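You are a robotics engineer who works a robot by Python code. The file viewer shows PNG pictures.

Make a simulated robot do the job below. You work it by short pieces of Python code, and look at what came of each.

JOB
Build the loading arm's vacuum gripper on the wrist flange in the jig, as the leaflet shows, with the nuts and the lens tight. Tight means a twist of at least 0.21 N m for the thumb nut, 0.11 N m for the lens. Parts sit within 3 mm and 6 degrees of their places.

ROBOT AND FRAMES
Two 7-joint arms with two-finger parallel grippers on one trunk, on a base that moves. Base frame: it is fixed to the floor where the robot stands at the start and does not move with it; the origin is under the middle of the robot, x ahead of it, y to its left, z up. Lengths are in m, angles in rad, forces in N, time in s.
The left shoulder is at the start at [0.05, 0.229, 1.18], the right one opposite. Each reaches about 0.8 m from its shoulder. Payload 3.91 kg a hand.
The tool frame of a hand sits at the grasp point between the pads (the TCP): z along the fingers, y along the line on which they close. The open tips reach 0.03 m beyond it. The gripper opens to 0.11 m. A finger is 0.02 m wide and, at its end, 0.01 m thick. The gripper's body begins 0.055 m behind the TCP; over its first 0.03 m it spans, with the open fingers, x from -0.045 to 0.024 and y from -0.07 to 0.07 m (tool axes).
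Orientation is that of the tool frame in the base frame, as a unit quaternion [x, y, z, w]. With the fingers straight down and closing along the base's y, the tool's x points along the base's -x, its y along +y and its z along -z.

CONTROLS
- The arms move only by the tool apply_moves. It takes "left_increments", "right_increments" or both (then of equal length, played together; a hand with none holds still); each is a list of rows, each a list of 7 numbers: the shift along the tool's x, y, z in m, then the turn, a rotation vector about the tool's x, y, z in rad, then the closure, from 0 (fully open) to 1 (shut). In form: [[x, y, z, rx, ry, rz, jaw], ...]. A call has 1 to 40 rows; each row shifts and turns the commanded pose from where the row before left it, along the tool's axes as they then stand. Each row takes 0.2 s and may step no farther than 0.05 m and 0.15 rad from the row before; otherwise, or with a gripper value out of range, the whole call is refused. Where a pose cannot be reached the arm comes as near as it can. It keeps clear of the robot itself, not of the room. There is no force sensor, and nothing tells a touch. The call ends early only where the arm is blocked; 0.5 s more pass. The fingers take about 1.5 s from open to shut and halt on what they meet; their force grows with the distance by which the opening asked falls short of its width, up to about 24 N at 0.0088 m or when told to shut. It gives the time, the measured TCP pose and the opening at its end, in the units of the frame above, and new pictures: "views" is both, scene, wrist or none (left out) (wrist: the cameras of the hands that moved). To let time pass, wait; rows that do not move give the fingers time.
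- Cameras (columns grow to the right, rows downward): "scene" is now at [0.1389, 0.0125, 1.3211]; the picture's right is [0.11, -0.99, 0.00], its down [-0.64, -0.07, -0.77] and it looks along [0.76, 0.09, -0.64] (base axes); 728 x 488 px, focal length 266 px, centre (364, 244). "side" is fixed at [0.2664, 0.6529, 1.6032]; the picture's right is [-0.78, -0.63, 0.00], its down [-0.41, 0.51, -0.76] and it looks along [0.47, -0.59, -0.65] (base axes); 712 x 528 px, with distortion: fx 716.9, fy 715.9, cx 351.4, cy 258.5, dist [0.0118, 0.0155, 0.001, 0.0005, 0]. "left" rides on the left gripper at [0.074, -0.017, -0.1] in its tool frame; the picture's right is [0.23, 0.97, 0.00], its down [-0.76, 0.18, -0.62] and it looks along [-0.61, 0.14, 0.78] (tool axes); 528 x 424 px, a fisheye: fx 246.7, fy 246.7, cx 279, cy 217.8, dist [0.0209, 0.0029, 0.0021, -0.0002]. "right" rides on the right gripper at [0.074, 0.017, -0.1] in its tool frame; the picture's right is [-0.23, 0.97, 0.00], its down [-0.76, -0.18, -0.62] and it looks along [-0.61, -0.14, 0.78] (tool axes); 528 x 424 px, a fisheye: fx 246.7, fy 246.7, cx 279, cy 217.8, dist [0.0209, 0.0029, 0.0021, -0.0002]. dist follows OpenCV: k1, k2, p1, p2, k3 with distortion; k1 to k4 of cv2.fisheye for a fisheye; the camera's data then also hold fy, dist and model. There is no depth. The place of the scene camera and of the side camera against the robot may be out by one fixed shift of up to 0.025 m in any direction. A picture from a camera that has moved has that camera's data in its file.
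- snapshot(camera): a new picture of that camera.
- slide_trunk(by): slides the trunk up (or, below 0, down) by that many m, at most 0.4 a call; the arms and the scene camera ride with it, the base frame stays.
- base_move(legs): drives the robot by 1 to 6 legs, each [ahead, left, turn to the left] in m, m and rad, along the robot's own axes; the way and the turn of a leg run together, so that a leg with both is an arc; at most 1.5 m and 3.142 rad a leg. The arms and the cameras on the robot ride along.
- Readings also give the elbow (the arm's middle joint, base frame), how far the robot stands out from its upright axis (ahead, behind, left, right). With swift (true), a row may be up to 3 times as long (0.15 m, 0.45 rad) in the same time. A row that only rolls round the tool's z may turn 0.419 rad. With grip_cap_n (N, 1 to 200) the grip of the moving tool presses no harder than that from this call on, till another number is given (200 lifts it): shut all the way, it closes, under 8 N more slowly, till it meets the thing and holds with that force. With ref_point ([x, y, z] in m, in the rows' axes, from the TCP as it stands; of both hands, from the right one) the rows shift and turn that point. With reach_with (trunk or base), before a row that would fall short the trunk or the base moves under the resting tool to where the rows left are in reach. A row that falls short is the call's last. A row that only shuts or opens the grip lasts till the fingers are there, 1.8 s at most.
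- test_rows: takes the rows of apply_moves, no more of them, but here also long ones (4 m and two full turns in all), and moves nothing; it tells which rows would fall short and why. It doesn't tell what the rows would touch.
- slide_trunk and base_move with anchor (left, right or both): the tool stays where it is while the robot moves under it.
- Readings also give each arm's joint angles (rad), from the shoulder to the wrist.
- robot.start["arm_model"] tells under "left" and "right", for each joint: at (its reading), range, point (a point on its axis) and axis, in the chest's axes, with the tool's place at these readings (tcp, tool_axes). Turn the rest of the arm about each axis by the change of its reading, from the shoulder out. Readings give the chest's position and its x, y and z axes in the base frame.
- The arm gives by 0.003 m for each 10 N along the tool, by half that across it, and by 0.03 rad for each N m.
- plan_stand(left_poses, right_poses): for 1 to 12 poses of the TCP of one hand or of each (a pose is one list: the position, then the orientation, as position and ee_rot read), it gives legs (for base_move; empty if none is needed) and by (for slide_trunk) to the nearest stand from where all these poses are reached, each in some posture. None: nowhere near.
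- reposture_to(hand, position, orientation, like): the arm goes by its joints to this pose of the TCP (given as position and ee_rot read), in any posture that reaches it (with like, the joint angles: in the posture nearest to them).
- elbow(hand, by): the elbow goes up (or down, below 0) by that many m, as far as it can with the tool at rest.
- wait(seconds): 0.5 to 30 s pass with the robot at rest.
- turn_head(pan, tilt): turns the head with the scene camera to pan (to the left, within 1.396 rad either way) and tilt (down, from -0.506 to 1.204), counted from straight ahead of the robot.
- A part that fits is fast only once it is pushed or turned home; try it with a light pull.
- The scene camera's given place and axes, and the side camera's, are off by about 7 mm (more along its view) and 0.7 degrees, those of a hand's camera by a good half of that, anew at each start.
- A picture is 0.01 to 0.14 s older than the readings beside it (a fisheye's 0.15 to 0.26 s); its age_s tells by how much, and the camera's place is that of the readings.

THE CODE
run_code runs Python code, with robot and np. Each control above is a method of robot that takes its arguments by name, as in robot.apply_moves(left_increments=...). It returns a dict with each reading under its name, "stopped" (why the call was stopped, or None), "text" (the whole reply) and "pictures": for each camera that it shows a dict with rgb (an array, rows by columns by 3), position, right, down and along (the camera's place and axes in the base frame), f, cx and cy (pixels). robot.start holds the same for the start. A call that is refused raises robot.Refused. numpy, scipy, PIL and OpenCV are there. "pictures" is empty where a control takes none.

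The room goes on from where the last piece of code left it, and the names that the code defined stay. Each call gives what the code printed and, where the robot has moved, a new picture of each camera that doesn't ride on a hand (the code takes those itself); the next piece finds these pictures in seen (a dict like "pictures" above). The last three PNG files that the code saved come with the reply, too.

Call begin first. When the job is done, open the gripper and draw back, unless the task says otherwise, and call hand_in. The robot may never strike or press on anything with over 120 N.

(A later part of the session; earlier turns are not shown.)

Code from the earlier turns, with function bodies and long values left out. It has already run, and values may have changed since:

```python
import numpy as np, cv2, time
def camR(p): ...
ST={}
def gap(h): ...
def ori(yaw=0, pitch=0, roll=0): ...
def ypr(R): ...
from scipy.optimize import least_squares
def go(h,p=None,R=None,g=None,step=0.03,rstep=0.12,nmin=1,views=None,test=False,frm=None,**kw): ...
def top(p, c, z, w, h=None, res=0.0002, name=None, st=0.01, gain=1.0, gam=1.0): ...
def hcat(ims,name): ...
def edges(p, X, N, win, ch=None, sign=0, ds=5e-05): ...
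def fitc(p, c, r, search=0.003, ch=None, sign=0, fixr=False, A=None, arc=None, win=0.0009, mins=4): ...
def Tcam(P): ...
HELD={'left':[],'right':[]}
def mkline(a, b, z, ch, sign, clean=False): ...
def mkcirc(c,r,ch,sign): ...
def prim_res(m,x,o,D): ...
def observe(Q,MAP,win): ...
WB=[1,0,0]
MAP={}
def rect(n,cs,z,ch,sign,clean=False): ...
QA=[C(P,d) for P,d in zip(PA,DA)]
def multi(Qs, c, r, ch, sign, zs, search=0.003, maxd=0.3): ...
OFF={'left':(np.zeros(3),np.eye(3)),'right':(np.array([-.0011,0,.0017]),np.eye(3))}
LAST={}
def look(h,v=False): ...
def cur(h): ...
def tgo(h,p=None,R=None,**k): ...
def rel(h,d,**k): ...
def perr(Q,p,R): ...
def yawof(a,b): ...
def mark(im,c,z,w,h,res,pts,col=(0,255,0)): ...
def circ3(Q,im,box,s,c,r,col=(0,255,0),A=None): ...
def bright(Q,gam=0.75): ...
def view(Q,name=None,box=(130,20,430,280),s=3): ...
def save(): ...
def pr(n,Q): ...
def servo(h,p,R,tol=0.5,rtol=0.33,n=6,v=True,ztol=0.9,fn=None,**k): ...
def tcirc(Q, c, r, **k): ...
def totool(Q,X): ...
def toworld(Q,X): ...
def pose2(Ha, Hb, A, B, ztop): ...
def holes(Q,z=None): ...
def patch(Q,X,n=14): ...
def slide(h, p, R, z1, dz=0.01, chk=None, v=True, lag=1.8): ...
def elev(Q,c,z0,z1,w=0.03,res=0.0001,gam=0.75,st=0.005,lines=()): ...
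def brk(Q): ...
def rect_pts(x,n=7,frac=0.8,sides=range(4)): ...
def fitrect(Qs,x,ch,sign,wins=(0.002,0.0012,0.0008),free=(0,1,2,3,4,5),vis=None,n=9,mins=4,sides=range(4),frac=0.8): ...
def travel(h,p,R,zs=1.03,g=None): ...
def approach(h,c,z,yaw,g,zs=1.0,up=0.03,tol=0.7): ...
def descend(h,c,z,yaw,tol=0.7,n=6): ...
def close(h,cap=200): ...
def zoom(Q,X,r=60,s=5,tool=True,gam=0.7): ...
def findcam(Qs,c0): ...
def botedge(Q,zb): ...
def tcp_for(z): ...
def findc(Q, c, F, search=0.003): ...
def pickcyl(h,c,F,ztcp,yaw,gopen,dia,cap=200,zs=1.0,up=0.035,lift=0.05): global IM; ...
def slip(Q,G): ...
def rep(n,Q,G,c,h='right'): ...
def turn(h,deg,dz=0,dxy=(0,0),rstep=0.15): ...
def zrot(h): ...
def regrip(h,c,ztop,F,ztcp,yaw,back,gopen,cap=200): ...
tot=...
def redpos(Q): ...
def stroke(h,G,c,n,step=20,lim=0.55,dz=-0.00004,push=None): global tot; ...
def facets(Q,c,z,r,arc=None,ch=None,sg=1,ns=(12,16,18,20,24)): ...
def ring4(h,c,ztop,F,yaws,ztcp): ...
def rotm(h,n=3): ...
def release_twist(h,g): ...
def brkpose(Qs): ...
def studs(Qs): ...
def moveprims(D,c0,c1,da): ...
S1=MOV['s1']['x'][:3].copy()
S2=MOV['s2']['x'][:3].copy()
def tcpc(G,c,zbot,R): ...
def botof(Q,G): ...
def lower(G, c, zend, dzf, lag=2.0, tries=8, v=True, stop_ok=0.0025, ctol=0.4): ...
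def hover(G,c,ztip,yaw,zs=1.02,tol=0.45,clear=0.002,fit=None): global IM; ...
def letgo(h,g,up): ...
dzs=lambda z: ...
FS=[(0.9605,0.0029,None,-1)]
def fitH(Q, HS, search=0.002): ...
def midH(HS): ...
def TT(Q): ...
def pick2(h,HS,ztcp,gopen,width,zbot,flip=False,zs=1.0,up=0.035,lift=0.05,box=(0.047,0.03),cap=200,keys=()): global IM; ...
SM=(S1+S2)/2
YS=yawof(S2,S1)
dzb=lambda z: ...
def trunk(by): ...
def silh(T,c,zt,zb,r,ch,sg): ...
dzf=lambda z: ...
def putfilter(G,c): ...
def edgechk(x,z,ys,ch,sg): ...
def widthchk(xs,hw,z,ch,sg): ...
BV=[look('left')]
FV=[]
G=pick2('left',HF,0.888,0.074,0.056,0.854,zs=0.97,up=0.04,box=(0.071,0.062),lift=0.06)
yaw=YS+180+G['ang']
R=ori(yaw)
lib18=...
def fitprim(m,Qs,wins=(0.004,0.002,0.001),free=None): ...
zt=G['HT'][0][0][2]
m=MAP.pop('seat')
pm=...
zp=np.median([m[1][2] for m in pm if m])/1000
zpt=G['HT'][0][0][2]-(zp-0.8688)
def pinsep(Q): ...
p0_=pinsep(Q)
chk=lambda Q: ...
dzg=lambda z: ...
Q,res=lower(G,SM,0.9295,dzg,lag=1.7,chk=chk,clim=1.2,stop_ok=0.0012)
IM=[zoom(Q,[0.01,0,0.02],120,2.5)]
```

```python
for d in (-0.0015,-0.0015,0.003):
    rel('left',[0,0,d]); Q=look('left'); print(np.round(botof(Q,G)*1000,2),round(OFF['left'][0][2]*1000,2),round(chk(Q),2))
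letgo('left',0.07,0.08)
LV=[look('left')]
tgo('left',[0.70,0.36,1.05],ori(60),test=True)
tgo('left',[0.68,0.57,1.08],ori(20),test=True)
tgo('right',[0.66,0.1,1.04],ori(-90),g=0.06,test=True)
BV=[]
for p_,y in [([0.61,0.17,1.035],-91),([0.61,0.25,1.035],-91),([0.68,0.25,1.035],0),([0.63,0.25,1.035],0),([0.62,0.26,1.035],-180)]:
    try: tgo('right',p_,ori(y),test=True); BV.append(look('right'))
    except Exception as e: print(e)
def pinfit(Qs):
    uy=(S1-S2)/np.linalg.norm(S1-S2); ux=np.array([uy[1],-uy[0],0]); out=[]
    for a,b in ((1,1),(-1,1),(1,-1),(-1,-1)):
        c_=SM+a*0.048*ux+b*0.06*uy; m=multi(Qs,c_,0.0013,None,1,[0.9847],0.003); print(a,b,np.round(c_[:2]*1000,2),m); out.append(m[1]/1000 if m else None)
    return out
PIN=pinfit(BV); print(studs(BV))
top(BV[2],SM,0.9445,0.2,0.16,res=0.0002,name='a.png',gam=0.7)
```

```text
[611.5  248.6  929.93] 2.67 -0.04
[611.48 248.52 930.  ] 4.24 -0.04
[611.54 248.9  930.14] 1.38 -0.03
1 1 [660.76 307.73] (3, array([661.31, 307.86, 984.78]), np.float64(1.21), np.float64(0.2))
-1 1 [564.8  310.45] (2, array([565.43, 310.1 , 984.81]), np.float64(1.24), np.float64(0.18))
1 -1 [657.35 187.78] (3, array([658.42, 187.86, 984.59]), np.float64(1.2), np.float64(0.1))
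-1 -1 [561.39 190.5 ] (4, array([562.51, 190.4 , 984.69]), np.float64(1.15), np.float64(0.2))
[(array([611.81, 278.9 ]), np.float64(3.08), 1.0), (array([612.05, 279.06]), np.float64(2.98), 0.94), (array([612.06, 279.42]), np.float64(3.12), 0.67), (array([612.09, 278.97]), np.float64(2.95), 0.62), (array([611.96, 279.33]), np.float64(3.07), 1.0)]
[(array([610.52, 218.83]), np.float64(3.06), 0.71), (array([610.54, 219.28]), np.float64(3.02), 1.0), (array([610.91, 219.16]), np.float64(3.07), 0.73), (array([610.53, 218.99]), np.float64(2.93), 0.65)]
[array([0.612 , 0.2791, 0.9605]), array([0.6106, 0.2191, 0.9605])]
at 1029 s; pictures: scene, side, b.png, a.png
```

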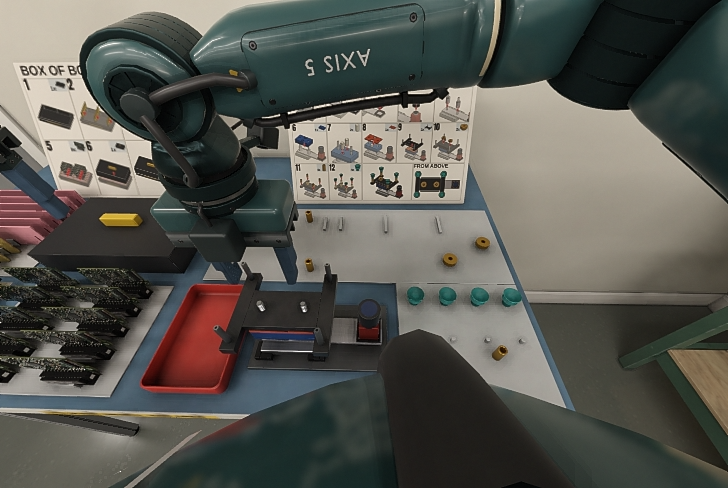

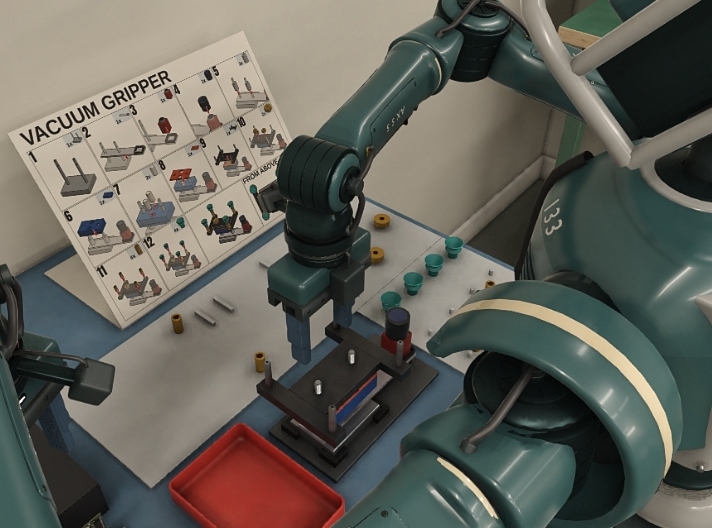

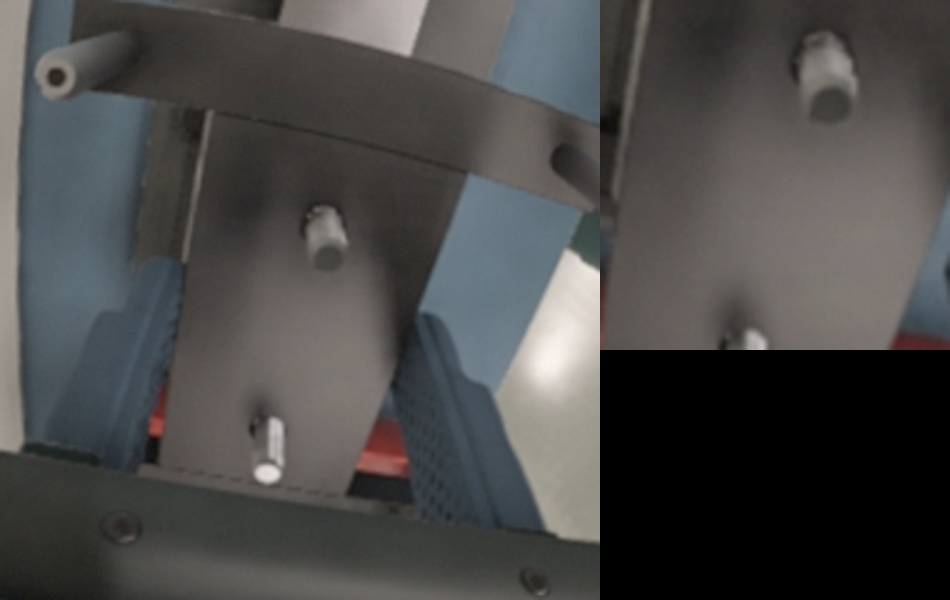

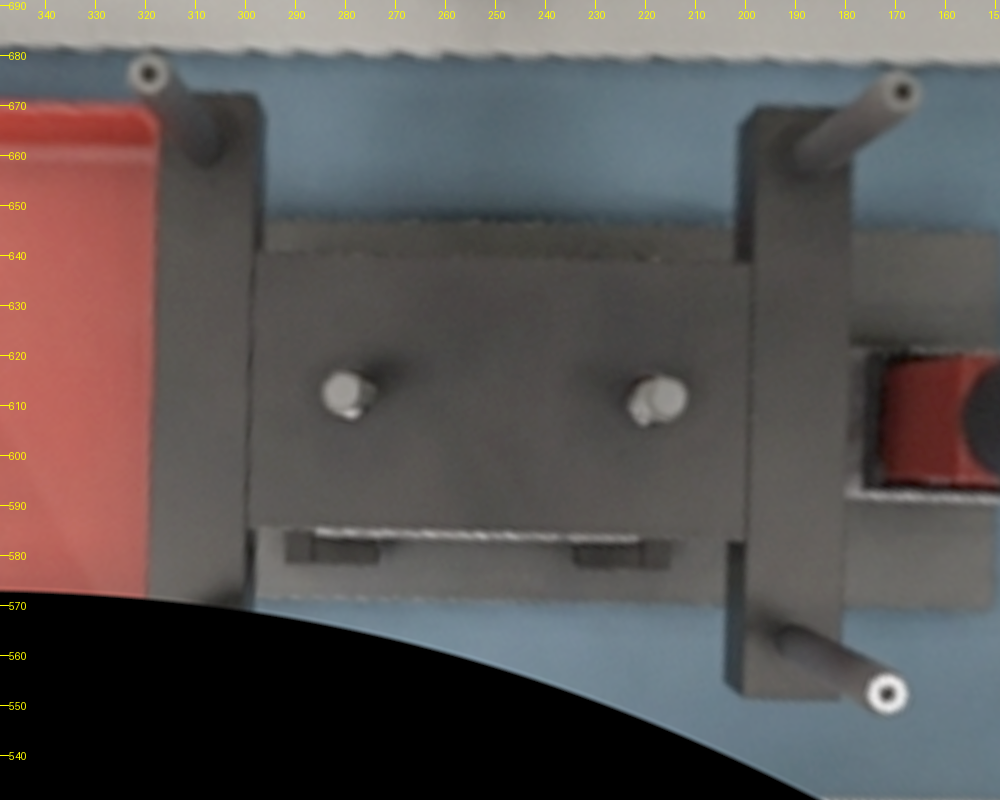

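```python
S1=np.array([.6120,.2791,.9605]); S2=np.array([.6106,.2191,.9605]); SM=(S1+S2)/2
MAP.pop('seat'); save()
tgo('right',[0.66,0.12,1.04],ori(-90),test=True)
FN=[(0.8686,0.004,None,1),(0.8683,0.0138,[1,0,-1],-1)]
G=pickcyl('right',[.75985,-.0330],FN,0.8865,-10,0.042,0.028,zs=1.0); print(G['c'],G['c0'],G['zb'])
print({k:(float(a),float(b)) for k,(a,b) in facets(Tcam(LAST['right']),G['c'],G['FT'][1][0],0.0139,ch=[1,0,-1],sg=-1,ns=range(8,21)).items() if a>0.06})
tgo('right',[0.74,0.0,1.04],ori(20),test=True)
c=hover(G,S1,0.9605,60,zs=1.04,fit=FS)
Q,res=lower(G,c,0.9445,lambda z:0.0015,tries=2); IM.append(zoom(Q,[0,0,0.035],50,3.5)); hcat(IM,'b.png')
```

```text
fits [(array([759.69, -32.74]), np.float64(4.14), 1.0), (array([759.81, -32.75]), np.float64(13.71), 0.85)]
at grasp [0.02 0.67 0.56] [0.02 0.   0.1 ]
   fits [(array([759.77, -32.64]), np.float64(4.17), 1.0), (array([759.91, -32.65]), np.float64(13.75), 0.94)]
gap 0.0268 T [ 0.7598 -0.0322  0.8874] [-9.86  0.08 -0.2 ]
   fits [(array([-0.26,  0.13]), np.float64(4.11), 0.98), (array([-0.31,  0.14]), np.float64(13.73), 0.79)]
   fits [(array([-0.33,  0.14]), np.float64(4.16), 1.0), (array([-0.16,  0.23]), np.float64(13.66), 0.79)]
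[-0.0003  0.0002] [-0.0003  0.0001] 0.03341713498789345
{10: (0.116, 0.2), 12: (0.146, -12.1), 15: (0.067, 10.7)}
   fits []
hover [-0.42 -0.27] 962.1 [60.2  -0.19 -0.1 ]
962.1(-0.4,-0.3|0.0) 959.8(-0.4,-1.3|-0.8) 959.8(0.6,0.0|0.6) 958.7(-0.6,0.7|1.0) 956.7(-0.5,-0.2|0.2) 955.1(0.4,-0.2|-0.2) 954.0(0.6,-0.1|0.3) 952.9(0.5,-0.0|0.6) 951.8(0.6,-0.2|0.9) 949.7(-0.3,0.1|-0.0) 948.7(-0.1,0.2|0.4) 948.7(-0.1,0.2|1.7) 948.6(-0.1,0.2|3.0) 948.6(-0.2,0.1|2.7) 948.7(-0.1,0.2|2.6)
JAM
at 1070 s; pictures: scene, side, a.png, b.png
```

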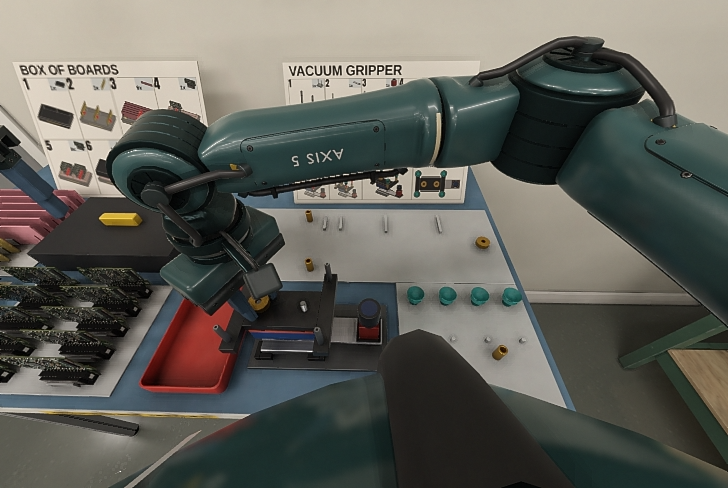

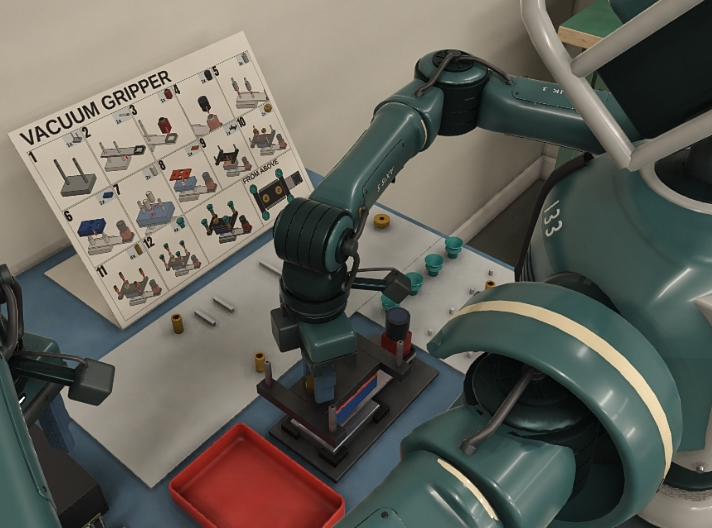

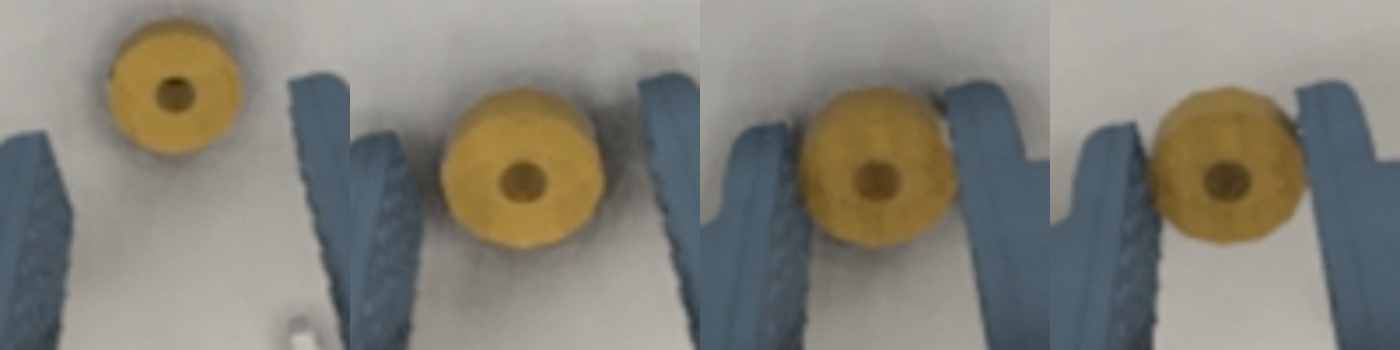

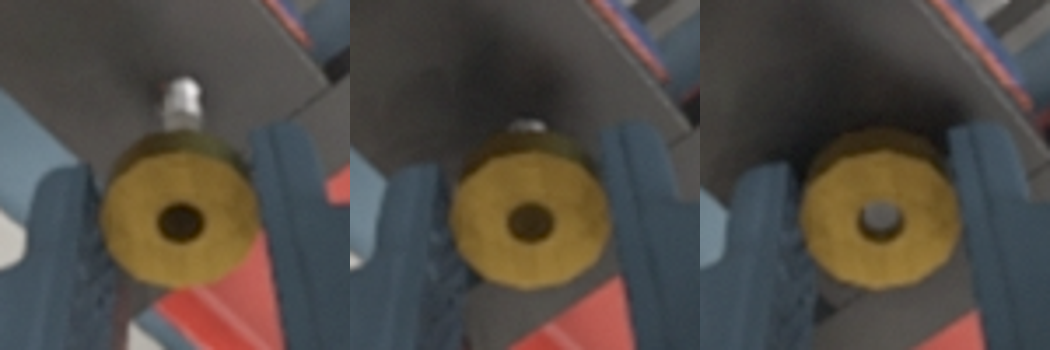

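```python
G['FT']=G['FT'][::-1]
def rep2(n,Q,G,c):
    b=botof(Q,G); print(n,'xy',np.round((b[:2]-c[:2])*1000,1),'bot %.2f'%(b[2]*1000),'offz %.1f'%(OFF[G['h']][0][2]*1000),'yawlag %.2f'%zrot(G['h']),'slip',np.round(slip(Q,G),1),'gap',gap(G['h']))
def stroke2(G,c,n,step,pitch=0.00125,lim=None,zstop=None):
    global tot
    h=G['h']; y0=zrot(h)
    for i in range(n):
        e=botof(LAST[h],G)[:2]-c[:2]
        turn(h,-step,dz=-pitch*step/360,dxy=np.where(np.abs(e)>0.0005,-0.4*e,0)); tot-=step; Q=look(h); rep2(tot,Q,G,c)
        if np.abs(slip(Q,G)).max()>1.5: print('slipping'); return True
    return False
tot=0; rel('right',[0,0,0.0005]); Q=look('right'); rep2(0,Q,G,S1)
stroke2(G,S1,7,40); print(ST['r']['right_joint angles'])
```

```text
0 xy [-0.2  0.1] bot 948.61 offz 4.9 yawlag -0.75 slip [-0. -0.] gap 0.0268
-40 xy [-0.2  0.2] bot 948.17 offz 4.6 yawlag -0.44 slip [-0.2  0.1] gap 0.0268
-80 xy [-0.2 -0.2] bot 947.91 offz 4.5 yawlag -0.36 slip [-0.2  0.1] gap 0.0268
-120 xy [-0.1 -0.2] bot 948.16 offz 4.9 yawlag -0.24 slip [-0.1  0.1] gap 0.0268
-160 xy [-0.4 -0.2] bot 948.27 offz 5.1 yawlag -0.62 slip [-0.2 -0.1] gap 0.0268
-200 xy [-0.2 -0. ] bot 948.06 offz 5.1 yawlag -0.83 slip [-0.1  0. ] gap 0.0268
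-240 xy [-0.2  0.1] bot 947.62 offz 4.8 yawlag -0.56 slip [-0.1 -0. ] gap 0.0268
-280 xy [-0.1 -0.2] bot 947.56 offz 4.8 yawlag -0.79 slip [-0.4 -0.3] gap 0.0268
[1.714, -0.237, -1.698, 1.545, -1.433, 1.419, 2.464]
at 1084 s; pictures: scene, side
```

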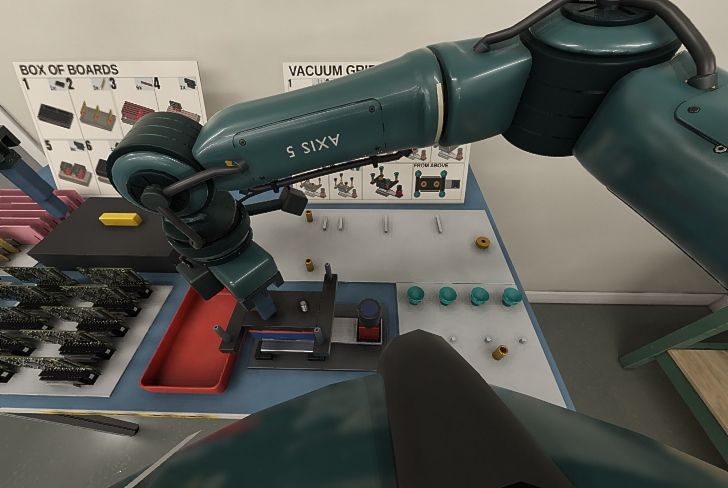

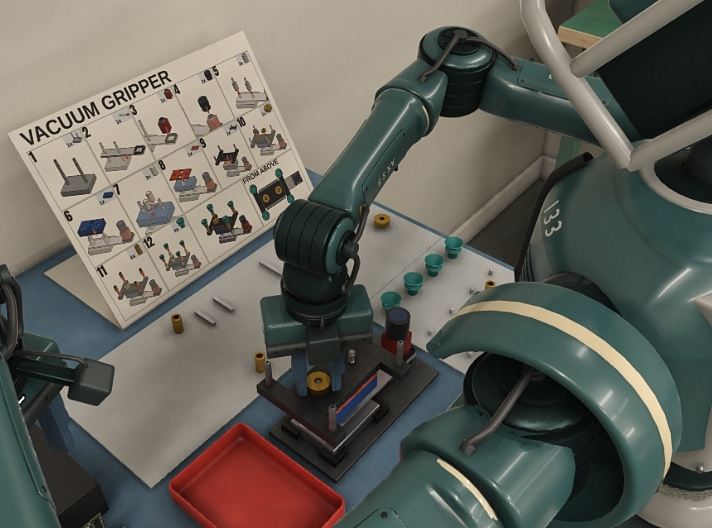

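```python
FNO=(0.0138,[1,0,-1],-1)
def rewind(h,c,ztop,yaws=(140,-150,-80,-10,60),unload=0.002):
    rel(h,[0,0,unload]); go(h,g=0.038,grip_cap_n=200); return ring4(h,c,ztop,FNO,yaws,0)
def grabnut(h,c,X,yaw=60,push=0.0015):
    R=ori(yaw); p=np.r_[c[:2],X[2]+0.018]
    Q=servo(h,p,R,tol=0.45,v=False,n=8); y0=zrot(h); z0=OFF[h][0][2]
    Q=close(h,200); zt=totool(Q,X)[2]; FT=[(zt,)+FNO]; a=findc(Tcam(Q),[0,0],FT,0.002)
    G=dict(c=a,FT=FT,zb=zt+0.0143,h=h); print('free offz %.1f yaw %.2f'%(z0*1000,y0))
    rel(h,[0,0,-push]); Q=look(h); rep2('start',Q,G,c); return G
X=np.r_[S1[:2],0.9476+0.0143]
for k in range(2):
    X=rewind('right',S1,X[2]); G=grabnut('right',S1,X)
    if stroke2(G,S1,4,70): break
    X[2]-=0.00097
```

```text
top [611.96 278.98 962.21] 5 0.3
gap 0.0269 T [0.612  0.2794 0.98  ] [59.75 -0.21 -0.2 ]
   fits [(array([0.08, 0.27]), np.float64(13.75), 0.94)]
free offz 3.1 yaw -0.85
start xy [-0.3  0. ] bot 947.83 offz 4.6 yawlag -0.80 slip [-0.  -0.1] gap 0.0266
-350 xy [-0.2 -0.1] bot 947.45 offz 4.4 yawlag -0.55 slip [-0.2 -0.1] gap 0.0266
-420 xy [ 0.1 -0.3] bot 947.22 offz 4.4 yawlag -0.60 slip [-0.2 -0.2] gap 0.0264
-490 xy [ 0.1 -0.1] bot 947.07 offz 4.5 yawlag -0.76 slip [-0.3 -0.1] gap 0.0263
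-560 xy [-0.7  0.2] bot 946.76 offz 4.4 yawlag -0.83 slip [ 0.3 -0.4] gap 0.0251
top [611.89 279.03 961.34] 5 0.3
gap 0.0262 T [0.6121 0.2795 0.9796] [60.03 -0.32 -0.2 ]
   fits [(array([0.45, 0.27]), np.float64(13.76), 0.88)]
free offz 4.6 yaw -0.89
start xy [-0.4 -0.1] bot 947.04 offz 6.1 yawlag -0.95 slip [-0.  0.] gap 0.0262
-630 xy [-0.2  0.3] bot 946.18 offz 5.4 yawlag -0.72 slip [-0.3 -0.1] gap 0.0253
-700 xy [-0.  -0.1] bot 945.61 offz 5.1 yawlag -0.70 slip [-0.4  0. ] gap 0.0253
-770 xy [ 0.  -0.2] bot 946.08 offz 5.8 yawlag -0.89 slip [-0.4 -0.1] gap 0.0253
-840 xy [-0.5 -0.1] bot 945.61 offz 5.6 yawlag -0.92 slip [-0.5 -0.4] gap 0.0253
at 1142 s; pictures: scene, side
```

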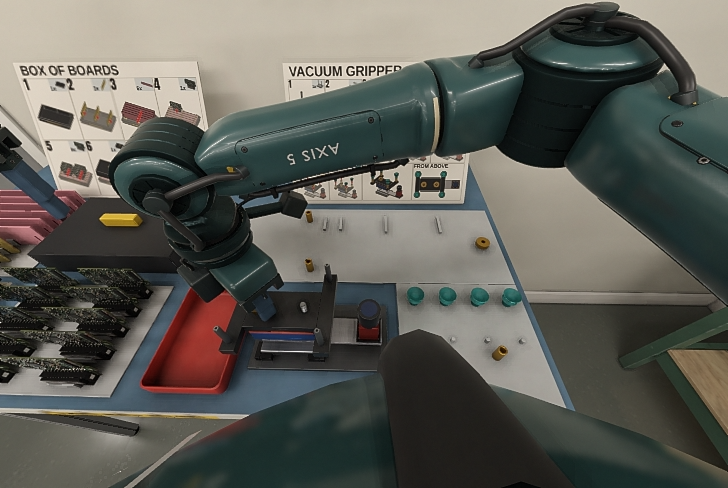

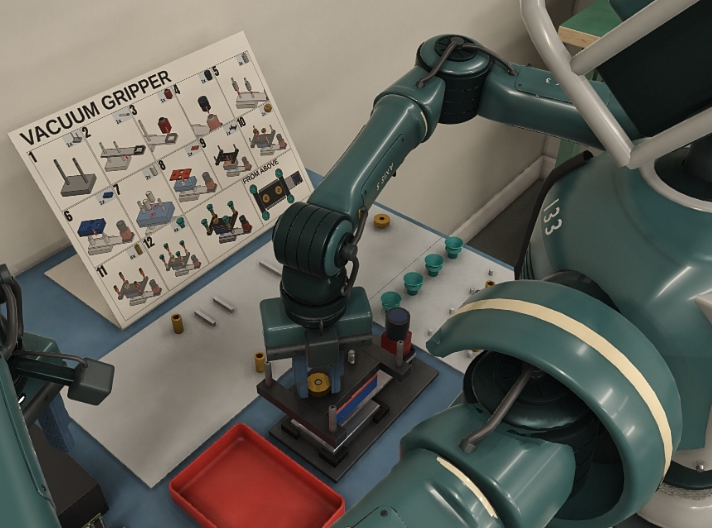

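```python
def phase(Q,G,n=12,r=0.0138):
    T=Tcam(Q); z=G['FT'][0][0]; c=G['c']+slip(Q,G)/1000
    th=np.radians(np.r_[np.arange(115,246,2.0)]); N=np.c_[np.cos(th),np.sin(th),0*th]
    off,s_=edges(T,np.r_[c,z]+r*N,N,0.0009,[1,0,-1],-1); ok=s_>4
    M=np.c_[np.ones(len(th)),np.cos(th),np.sin(th),np.cos(n*th),np.sin(n*th)]
    x=np.linalg.lstsq(M[ok],off[ok],rcond=None)[0]; return round(float(np.degrees(np.arctan2(x[4],x[3]))/n),1),round(float(np.hypot(x[3],x[4])*1000),2)
def rep2(n,Q,G,c):
    b=botof(Q,G); print(n,'xy',np.round((b[:2]-c[:2])*1000,1),'bot %.2f'%(b[2]*1000),'offz %.1f'%(OFF[G['h']][0][2]*1000),'yawlag %.2f'%zrot(G['h']),'slip',np.round(slip(Q,G),1),'gap',gap(G['h']),'facet',phase(Q,G))
X=rewind('right',S1,0.9604); G=grabnut('right',S1,X)
stroke2(G,S1,7,40)
```

```text
top [611.58 279.34 960.2 ] 5 0.5
gap 0.0261 T [0.6116 0.2793 0.9785] [59.86 -0.09 -0.17]
   fits [(array([-0.24,  0.21]), np.float64(13.78), 0.9)]
free offz 5.4 yaw -1.00
start xy [-0.4  0.4] bot 945.80 offz 6.9 yawlag -1.02 slip [-0. -0.] gap 0.0261 facet (-13.6, 0.13)
-880 xy [-0.7  0. ] bot 945.27 offz 6.5 yawlag -0.87 slip [-0.6  0.1] gap 0.025 facet (7.3, 0.18)
-920 xy [-0.7  0.2] bot 945.22 offz 6.6 yawlag -0.87 slip [-0.6  0. ] gap 0.025 facet (6.8, 0.2)
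-960 xy [-0.1 -0. ] bot 945.30 offz 6.8 yawlag -0.91 slip [-0.5  0.1] gap 0.025 facet (7.2, 0.17)
-1000 xy [-0.2  0.1] bot 945.45 offz 7.1 yawlag -0.74 slip [-0.6 -0.2] gap 0.025 facet (7.2, 0.16)
-1040 xy [ 0.3 -0. ] bot 945.35 offz 7.1 yawlag -1.07 slip [-0.5  0. ] gap 0.025 facet (7.5, 0.17)
-1080 xy [ 0.3 -0.2] bot 945.04 offz 7.0 yawlag -1.04 slip [-0.6  0.1] gap 0.025 facet (7.5, 0.16)
-1120 xy [ 0.1 -0.8] bot 944.81 offz 6.9 yawlag -1.01 slip [-0.7 -0.3] gap 0.025 facet (8.0, 0.19)
at 1170 s; pictures: scene, side
```

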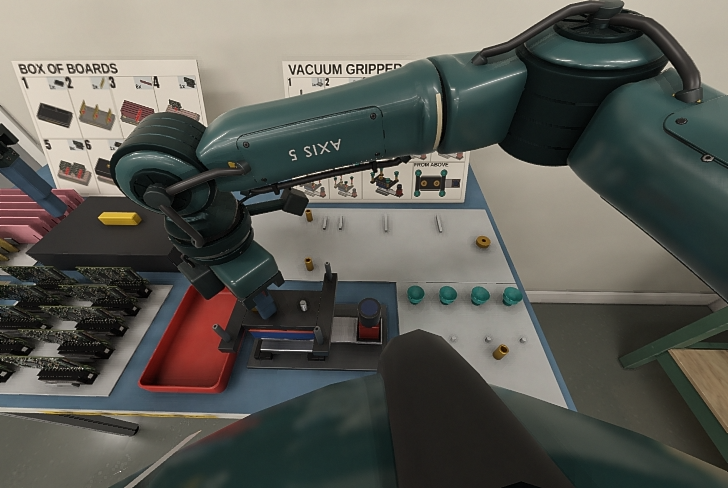

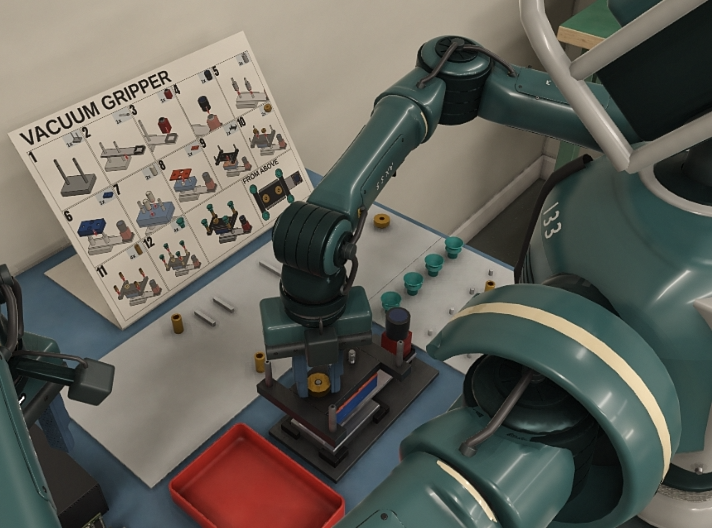

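```python
def finish(G,c,n,step=20):
    global tot
    h=G['h']; ph=[]; k=0
    for i in range(n):
        e=botof(LAST[h],G)[:2]-c[:2]
        turn(h,-step,dz=-0.00125*step/360 if k==0 else 0,dxy=np.where(np.abs(e)>0.0005,-0.4*e,0)); tot-=step; Q=look(h); rep2(tot,Q,G,c)
        ph.append(phase(Q,G)[0])
        if len(ph)>1 and abs((ph[-1]-ph[-2]+15)%30-15)>3: k+=1
        if k>=2 or np.abs(slip(Q,G)).max()>2.0: return True
    return False
X=rewind('right',S1,0.9592); G=grabnut('right',S1,X,push=0.001)
print(finish(G,S1,14))
```

```text
top [611.9  278.73 959.22] 5 1.0
gap 0.0265 T [0.6121 0.2791 0.9781] [59.93 -0.28  0.02]
   fits [(array([0.03, 0.22]), np.float64(13.77), 0.83)]
free offz 7.0 yaw -0.94
start xy [-0.2 -0.1] bot 944.87 offz 8.1 yawlag -1.03 slip [ 0. -0.] gap 0.0265 facet (-13.7, 0.12)
-1140 xy [-0.4 -0.1] bot 944.50 offz 7.8 yawlag -0.68 slip [-0.2 -0. ] gap 0.0252 facet (7.1, 0.15)
-1160 xy [-0.3 -0. ] bot 944.63 offz 8.0 yawlag -0.84 slip [-0.2  0. ] gap 0.0252 facet (7.9, 0.15)
-1180 xy [-0.2 -0.1] bot 944.18 offz 7.6 yawlag -0.75 slip [-0.3  0. ] gap 0.0252 facet (7.6, 0.16)
-1200 xy [-0.2 -0.3] bot 944.13 offz 7.7 yawlag -0.64 slip [-0.3  0. ] gap 0.0252 facet (7.4, 0.18)
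-1220 xy [-0.  -0.4] bot 944.01 offz 7.6 yawlag -0.82 slip [-0.3  0. ] gap 0.0252 facet (8.4, 0.14)
-1240 xy [-0.2 -0.4] bot 944.20 offz 7.9 yawlag -0.67 slip [-0.3  0.1] gap 0.0252 facet (8.2, 0.18)
-1260 xy [-0.1 -0.3] bot 943.79 offz 7.5 yawlag -1.09 slip [-0.2  0.1] gap 0.0252 facet (7.8, 0.18)
-1280 xy [-0.6 -0.1] bot 944.59 offz 8.4 yawlag -0.78 slip [-0.4 -0.2] gap 0.0252 facet (7.2, 0.16)
-1300 xy [-0.1 -0.2] bot 943.95 offz 7.8 yawlag -1.01 slip [-0.3  0.1] gap 0.0252 facet (8.0, 0.17)
-1320 xy [-0.1 -0.3] bot 943.90 offz 7.8 yawlag -0.98 slip [-0.2  0.2] gap 0.0252 facet (8.9, 0.14)
-1340 xy [-0.4 -0.5] bot 944.44 offz 8.5 yawlag -1.09 slip [-0.2  0. ] gap 0.0252 facet (9.0, 0.19)
-1360 xy [-0.4 -0.3] bot 943.92 offz 8.0 yawlag -1.04 slip [-0.4 -0.2] gap 0.0252 facet (7.1, 0.18)
-1380 xy [-0.4 -0.2] bot 943.76 offz 7.9 yawlag -0.95 slip [-0.3  0.1] gap 0.0252 facet (8.2, 0.16)
-1400 xy [-0.5 -0.6] bot 943.88 offz 8.1 yawlag -0.90 slip [-0.4 -0.4] gap 0.0252 facet (7.5, 0.13)
False
at 1203 s; pictures: scene, side
```

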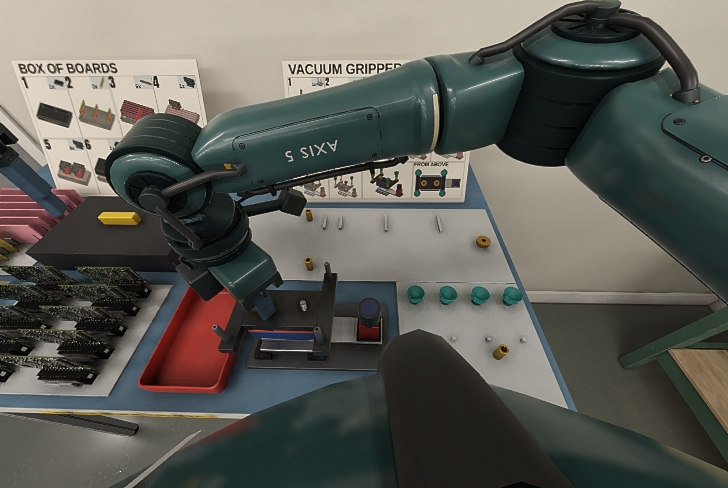

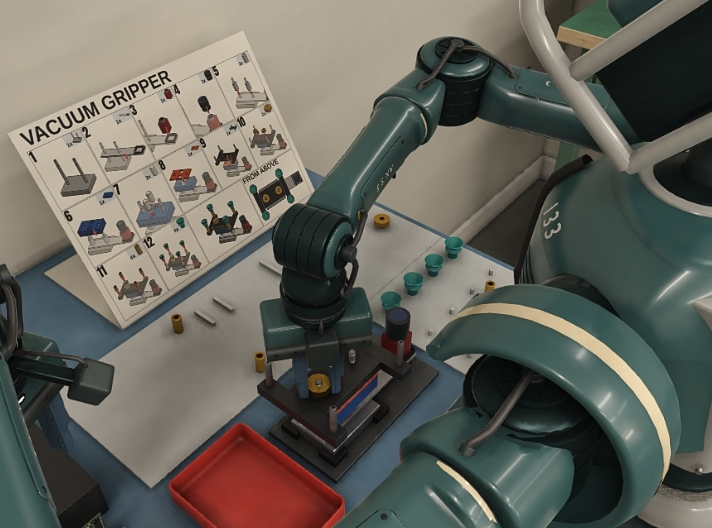

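```python
X=rewind('right',S1,0.9583); G=grabnut('right',S1,X,push=0.001)
print(finish(G,S1,14))
hcat([zoom(LAST['right'],[0,0,0.03],65,5)],'a.png')
```

```text
top [611.65 278.78 958.34] 5 0.5
gap 0.0262 T [0.612  0.2788 0.976 ] [60.09  0.04  0.16]
   fits [(array([0.08, 0.22]), np.float64(13.74), 0.85)]
free offz 6.7 yaw -1.10
start xy [-0.3 -0.2] bot 943.98 offz 7.8 yawlag -1.12 slip [-0. -0.] gap 0.0262 facet (-12.4, 0.14)
-1420 xy [-0.4 -0.1] bot 943.99 offz 7.9 yawlag -0.93 slip [-0.  0.] gap 0.0252 facet (8.4, 0.16)
-1440 xy [-0.3  0.1] bot 943.77 offz 7.8 yawlag -1.14 slip [0. 0.] gap 0.0252 facet (8.9, 0.14)
-1460 xy [-0.  -0.1] bot 943.58 offz 7.6 yawlag -1.04 slip [0.1 0. ] gap 0.0252 facet (8.3, 0.15)
-1480 xy [-0.1 -0.2] bot 943.41 offz 7.6 yawlag -0.78 slip [0.1 0.1] gap 0.0252 facet (6.2, 0.11)
-1500 xy [0.1 0.2] bot 942.42 offz 6.6 yawlag -0.82 slip [ 0. -0.] gap 0.0252 facet (7.8, 0.15)
-1520 xy [ 0.1 -0. ] bot 943.46 offz 7.7 yawlag -1.13 slip [0.1 0.1] gap 0.0252 facet (5.2, 0.17)
-1540 xy [ 0.1 -0.2] bot 943.53 offz 7.9 yawlag -0.92 slip [0. 0.] gap 0.0252 facet (6.3, 0.19)
-1560 xy [-0.   0.1] bot 944.09 offz 8.5 yawlag -1.04 slip [-0.1 -0. ] gap 0.0252 facet (6.9, 0.16)
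-1580 xy [ 0.  -0.1] bot 943.34 offz 7.8 yawlag -0.57 slip [-0.2  0.1] gap 0.0261 facet (1.6, 0.17)
-1600 xy [-0.1 -0.4] bot 943.35 offz 7.8 yawlag -1.09 slip [0.3 0.1] gap 0.0271 facet (10.3, 0.09)
True
at 1231 s; pictures: scene, side, a.png
```

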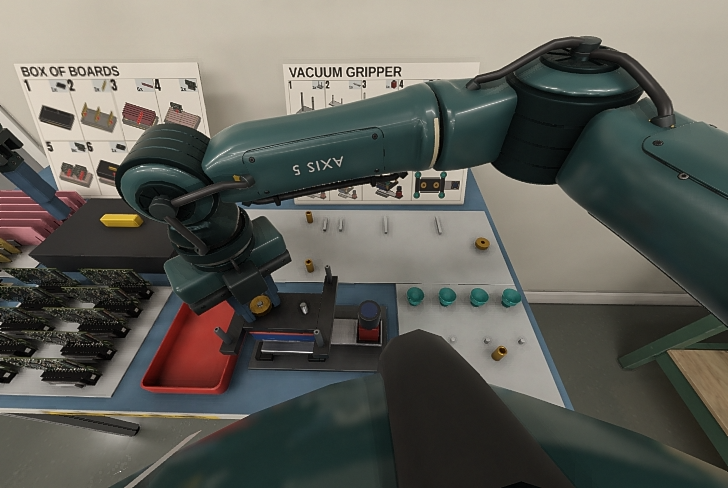

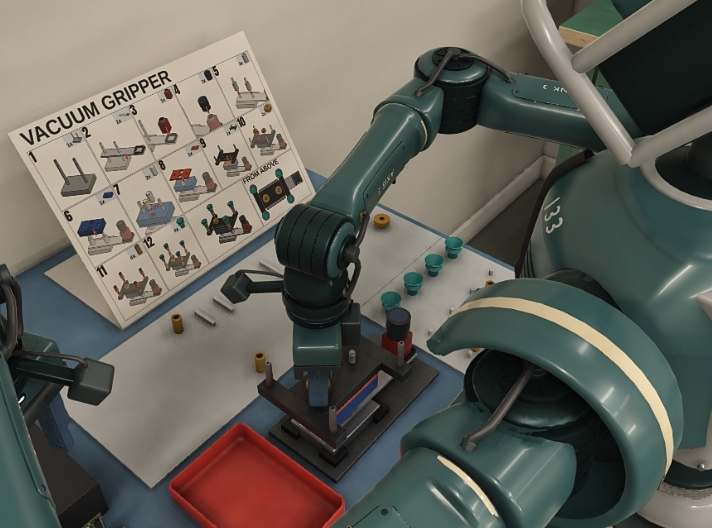

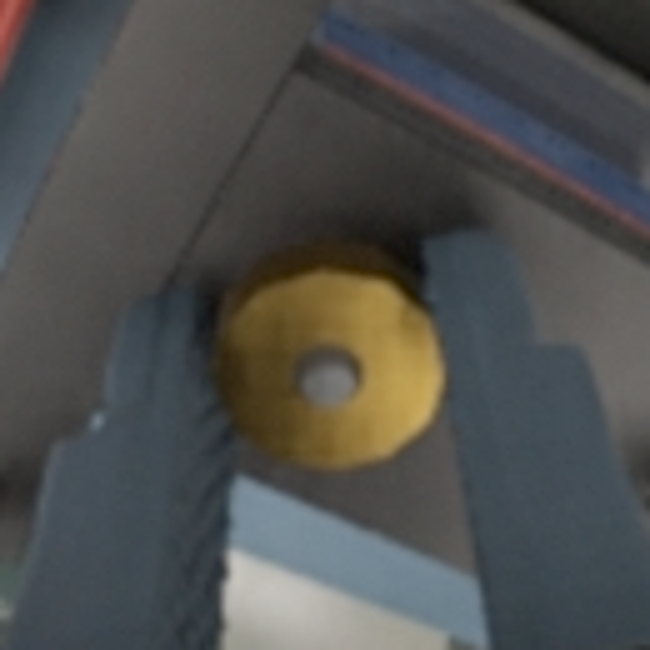

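```python
for i in range(9):
    turn('right',-5); tot-=5; Q=look('right'); rep2(tot,Q,G,S1)
    if np.abs(slip(Q,G)).max()>2.5: break
release_twist('right',0.038)
```

```text
-1605 xy [0.1 0. ] bot 943.84 offz 8.3 yawlag -1.14 slip [-0.3  0. ] gap 0.0264 facet (4.7, 0.15)
-1610 xy [-0.5 -0.5] bot 943.27 offz 7.8 yawlag -1.36 slip [ 0.4 -0. ] gap 0.0262 facet (-0.3, 0.15)
-1615 xy [-0.3 -0.3] bot 943.88 offz 8.4 yawlag -1.13 slip [ 0.3 -0. ] gap 0.0256 facet (-5.6, 0.09)
-1620 xy [-0.6 -0.5] bot 943.95 offz 8.4 yawlag -0.26 slip [0.5 0. ] gap 0.0256 facet (-8.9, 0.13)
-1625 xy [-0.8 -0.4] bot 943.87 offz 8.4 yawlag -0.51 slip [ 0.6 -0.1] gap 0.0261 facet (14.0, 0.14)
-1630 xy [-0.8 -0.3] bot 943.70 offz 8.2 yawlag -0.68 slip [ 0.7 -0. ] gap 0.0265 facet (9.6, 0.16)
-1635 xy [-1.  -0.2] bot 943.84 offz 8.3 yawlag -0.62 slip [0.8 0. ] gap 0.0266 facet (4.6, 0.16)
-1640 xy [-1.4 -0.2] bot 943.74 offz 8.2 yawlag -0.76 slip [ 1.4 -0. ] gap 0.0272 facet (0.3, 0.17)
-1645 xy [-1.1  0. ] bot 943.48 offz 8.0 yawlag -1.12 slip [ 0.9 -0. ] gap 0.0269 facet (-4.5, 0.14)
spring-back mm [-0.07  0.68  0.76] deg [0.554 0.047 0.021] twist Nm 0.012
at 1244 s; pictures: scene, side
```

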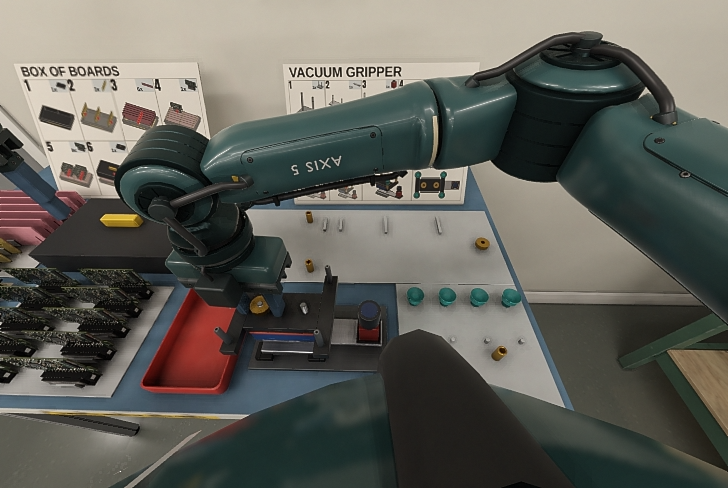

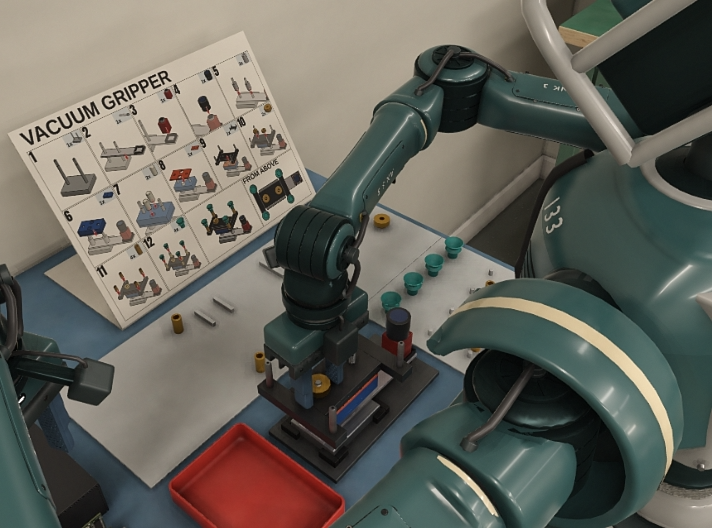

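```python
HELD['right']=[]; rel('right',[0,0,0.065],step=0.012); turn('right',95,rstep=0.25); Q=look('right'); print(studs([Q]))
tgo('right',[0.70,0.08,1.04],ori(-60),test=True)
G=pickcyl('right',[.8044,-.1104],FN,0.8865,-10,0.042,0.028,zs=1.0); print(G['c'],G['c0'],G['zb']); G['FT']=G['FT'][::-1]
tgo('right',[0.74,0.0,1.04],ori(20),test=True)
c=hover(G,S2,0.9605,60,zs=1.04,fit=FS)
Q,res=lower(G,c,0.9445,lambda z:0.0015,tries=1); IM.append(zoom(Q,[0,0,0.035],50,3.5)); hcat(IM,'b.png')
```

```text
[(array([612.02, 279.21]), np.float64(2.71), 0.94)]
[(array([610.15, 218.95]), np.float64(3.13), 0.92)]
[array([0.612 , 0.2792, 0.9605]), array([0.6101, 0.2189, 0.9605])]
   fits [(array([ 804.56, -110.24]), np.float64(4.16), 1.0), (array([ 804.57, -110.27]), np.float64(13.64), 0.9)]
at grasp [ 0.2   0.46 -0.86] [-0.02  0.04  0.14]
   fits [(array([ 805.28, -110.18]), np.float64(4.2), 1.0), (array([ 805.39, -110.24]), np.float64(13.8), 0.98)]
gap 0.0263 T [ 0.8037 -0.1108  0.885 ] [-10.24  -0.11  -0.02]
   fits [(array([0.06, 0.24]), np.float64(4.17), 1.0), (array([0.05, 0.21]), np.float64(13.73), 0.71)]
   fits [(array([-0.  ,  0.25]), np.float64(4.14), 1.0), (array([0.32, 0.31]), np.float64(13.63), 0.69)]
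[0.0001 0.0003] [0.0001 0.0002] 0.03104144052700153
   fits []
hover [-0.05  0.43] 961.9 [60.03 -0.01  0.09]
961.9(-0.0,0.4|0.0) 962.1(-1.1,0.5|1.7) 959.9(-0.1,-0.4|1.0) 959.0(0.1,-0.5|1.6) 957.4(-0.0,-0.6|1.5) 954.9(-0.0,-0.4|0.5) 953.9(0.0,0.7|0.7) 952.0(0.0,-0.4|-0.2) 950.5(0.0,0.2|-0.2) 949.0(-0.3,0.0|0.0) 948.9(-0.4,0.0|1.4) 949.2(-0.3,0.1|3.2) 949.1(-0.2,-0.1|2.5)
JAM
at 1284 s; pictures: scene, side, a.png, b.png
```

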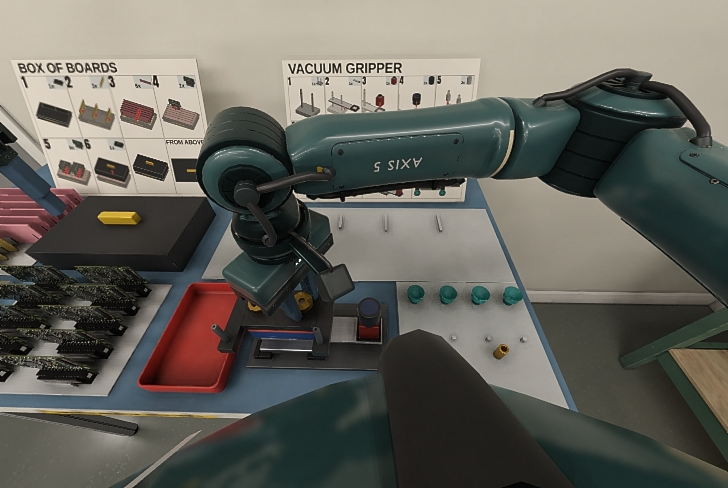

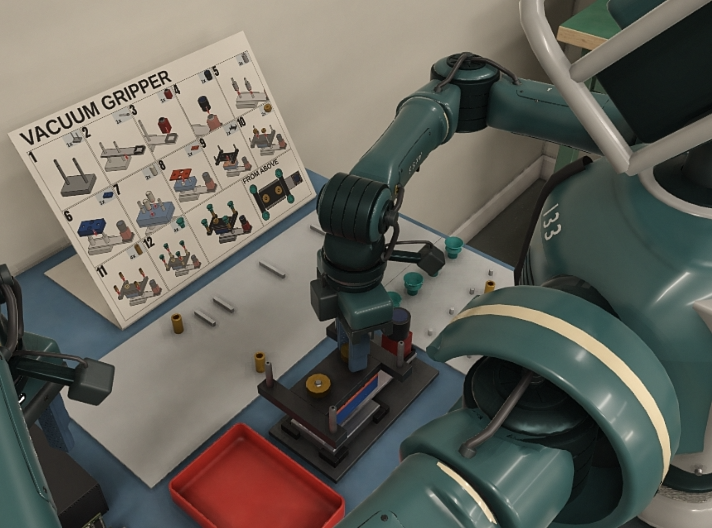

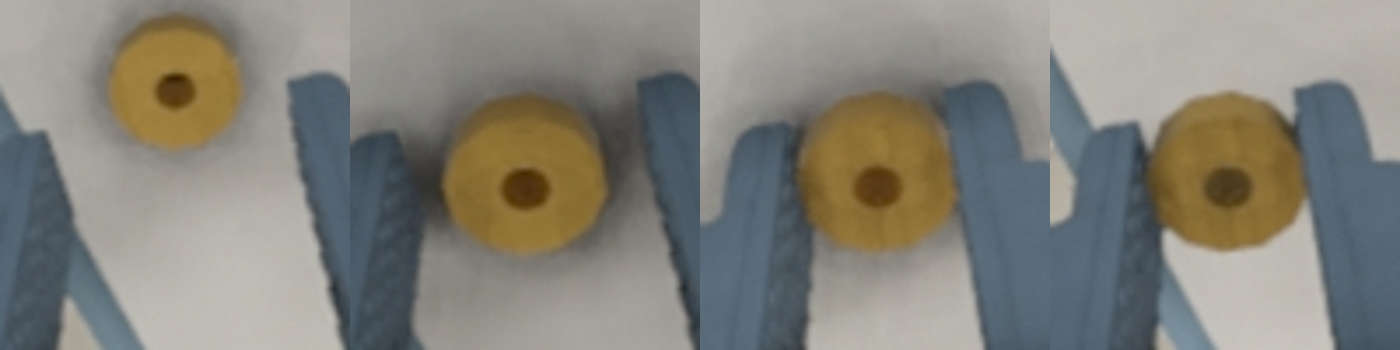

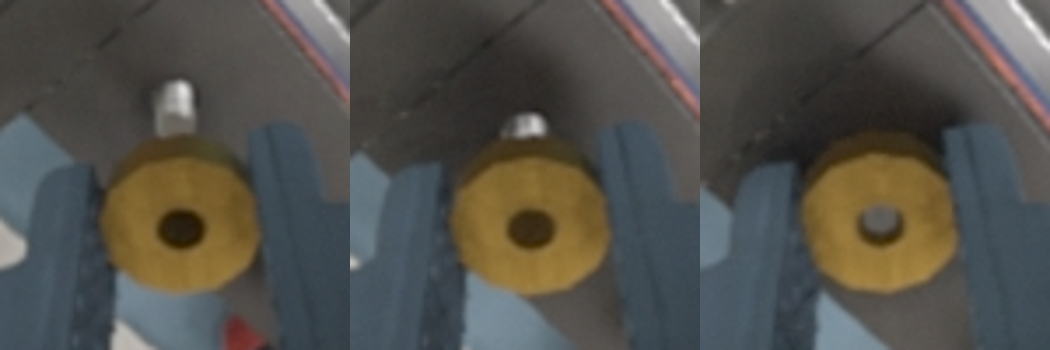

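```python
S2=np.array([.6103,.2190,.9605]); tot=0
rel('right',[0,0,0.0005]); Q=look('right'); rep2(0,Q,G,S2)
stop=stroke2(G,S2,4,70); X=np.r_[S2[:2],0.9622]
for k in range(4):
    if stop: break
    X=rewind('right',S2,X[2]); G=grabnut('right',S2,X,push=0.001)
    stop=stroke2(G,S2,4,70); X[2]-=0.00097
```

```text
0 xy [0.2 0.1] bot 949.29 offz 9.8 yawlag -1.21 slip [ 0.5 -0. ] gap 0.0251 facet (6.5, 0.17)
-70 xy [0.4 0.2] bot 948.67 offz 9.4 yawlag -1.30 slip [0.5 0. ] gap 0.0251 facet (7.6, 0.14)
-140 xy [-0.  -0.3] bot 948.63 offz 9.6 yawlag -1.19 slip [ 0.5 -0. ] gap 0.0251 facet (7.0, 0.16)
-210 xy [-0.2 -0.2] bot 948.82 offz 10.0 yawlag -1.31 slip [ 0.5 -0. ] gap 0.0251 facet (7.3, 0.15)
-280 xy [-0.2  0.1] bot 948.38 offz 9.8 yawlag -1.34 slip [ 0.3 -0.3] gap 0.0251 facet (7.6, 0.2)
top [610.23 219.06 962.22] 5 0.5
gap 0.0263 T [0.6104 0.2187 0.9803] [60.06 -0.13  0.05]
   fits [(array([0.46, 0.26]), np.float64(13.69), 0.88)]
free offz 9.3 yaw -1.27
start xy [-0.4 -0.4] bot 948.16 offz 10.2 yawlag -1.31 slip [0. 0.] gap 0.0263 facet (-14.0, 0.14)
-350 xy [-0.4  0.3] bot 947.80 offz 10.1 yawlag -1.14 slip [-0.1  0.1] gap 0.0254 facet (8.1, 0.16)
-420 xy [0.2 0.3] bot 947.70 offz 10.3 yawlag -1.23 slip [-0.2  0.1] gap 0.0254 facet (7.0, 0.18)
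-490 xy [0.5 0. ] bot 947.17 offz 10.0 yawlag -1.51 slip [-0.2  0. ] gap 0.0254 facet (7.8, 0.2)
-560 xy [-0.1 -0.4] bot 947.43 offz 10.5 yawlag -1.67 slip [-0.4 -0.3] gap 0.0254 facet (5.8, 0.17)
top [610.07 219.22 961.47] 5 0.5
gap 0.0263 T [0.6102 0.2189 0.9787] [60.06 -0.02 -0.3 ]
   fits [(array([0.17, 0.18]), np.float64(13.7), 0.85)]
free offz 9.8 yaw -1.30
start xy [-0.2 -0.4] bot 947.21 offz 10.8 yawlag -1.29 slip [-0.  0.] gap 0.0263 facet (-13.6, 0.17)
-630 xy [-0.1  0.3] bot 946.71 offz 10.6 yawlag -1.42 slip [-0.2  0.1] gap 0.0253 facet (7.4, 0.19)
-700 xy [ 0.  -0.1] bot 946.48 offz 10.6 yawlag -1.39 slip [-0.1  0.1] gap 0.0253 facet (8.2, 0.19)
-770 xy [0.1 0.2] bot 946.73 offz 11.1 yawlag -1.34 slip [-0.1  0.1] gap 0.0253 facet (7.9, 0.18)
-840 xy [ 0.1 -0.2] bot 946.43 offz 11.0 yawlag -1.49 slip [-0.3 -0.3] gap 0.0253 facet (7.4, 0.17)
top [610.24 219.07 960.21] 5 0.7
gap 0.0262 T [0.6103 0.2187 0.9774] [59.88  0.2  -0.06]
   fits [(array([0.28, 0.26]), np.float64(13.71), 0.88)]
free offz 10.5 yaw -1.51
start xy [-0.3 -0.3] bot 946.07 offz 11.6 yawlag -1.68 slip [-0. -0.] gap 0.0262 facet (-13.2, 0.12)
-910 xy [0.6 0.3] bot 945.67 offz 11.4 yawlag -1.36 slip [0.5 0. ] gap 0.0252 facet (8.0, 0.18)
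-980 xy [ 0.  -0.2] bot 945.56 offz 11.6 yawlag -1.64 slip [0.4 0.1] gap 0.0252 facet (9.4, 0.17)
-1050 xy [-0.2 -0.4] bot 945.06 offz 11.3 yawlag -1.78 slip [0.4 0. ] gap 0.0252 facet (9.3, 0.15)
-1120 xy [-0.4  0.1] bot 945.51 offz 12.0 yawlag -1.53 slip [ 0.2 -0.3] gap 0.0252 facet (7.8, 0.12)
top [610.34 219.21 959.56] 5 0.6
gap 0.0265 T [0.6104 0.2189 0.9775] [59.89 -0.06  0.31]
   fits [(array([-0.09,  0.23]), np.float64(13.76), 0.92)]
free offz 12.6 yaw -1.65
start xy [-0.2 -0. ] bot 945.05 offz 13.8 yawlag -1.68 slip [ 0. -0.] gap 0.0265 facet (-12.8, 0.1)
-1190 xy [0.1 0.3] bot 944.27 offz 13.3 yawlag -1.64 slip [-0.3  0. ] gap 0.0253 facet (6.5, 0.15)
-1260 xy [0.2 0. ] bot 944.33 offz 13.6 yawlag -1.61 slip [-0.3 -0. ] gap 0.0253 facet (6.7, 0.19)
-1330 xy [ 0.1 -0. ] bot 944.62 offz 14.1 yawlag -1.90 slip [-0.2 -0. ] gap 0.0253 facet (7.1, 0.17)
-1400 xy [-0.2 -0.3] bot 944.12 offz 13.9 yawlag -1.80 slip [-0.4 -0.4] gap 0.0253 facet (6.9, 0.19)
at 1399 s; pictures: scene, side
```

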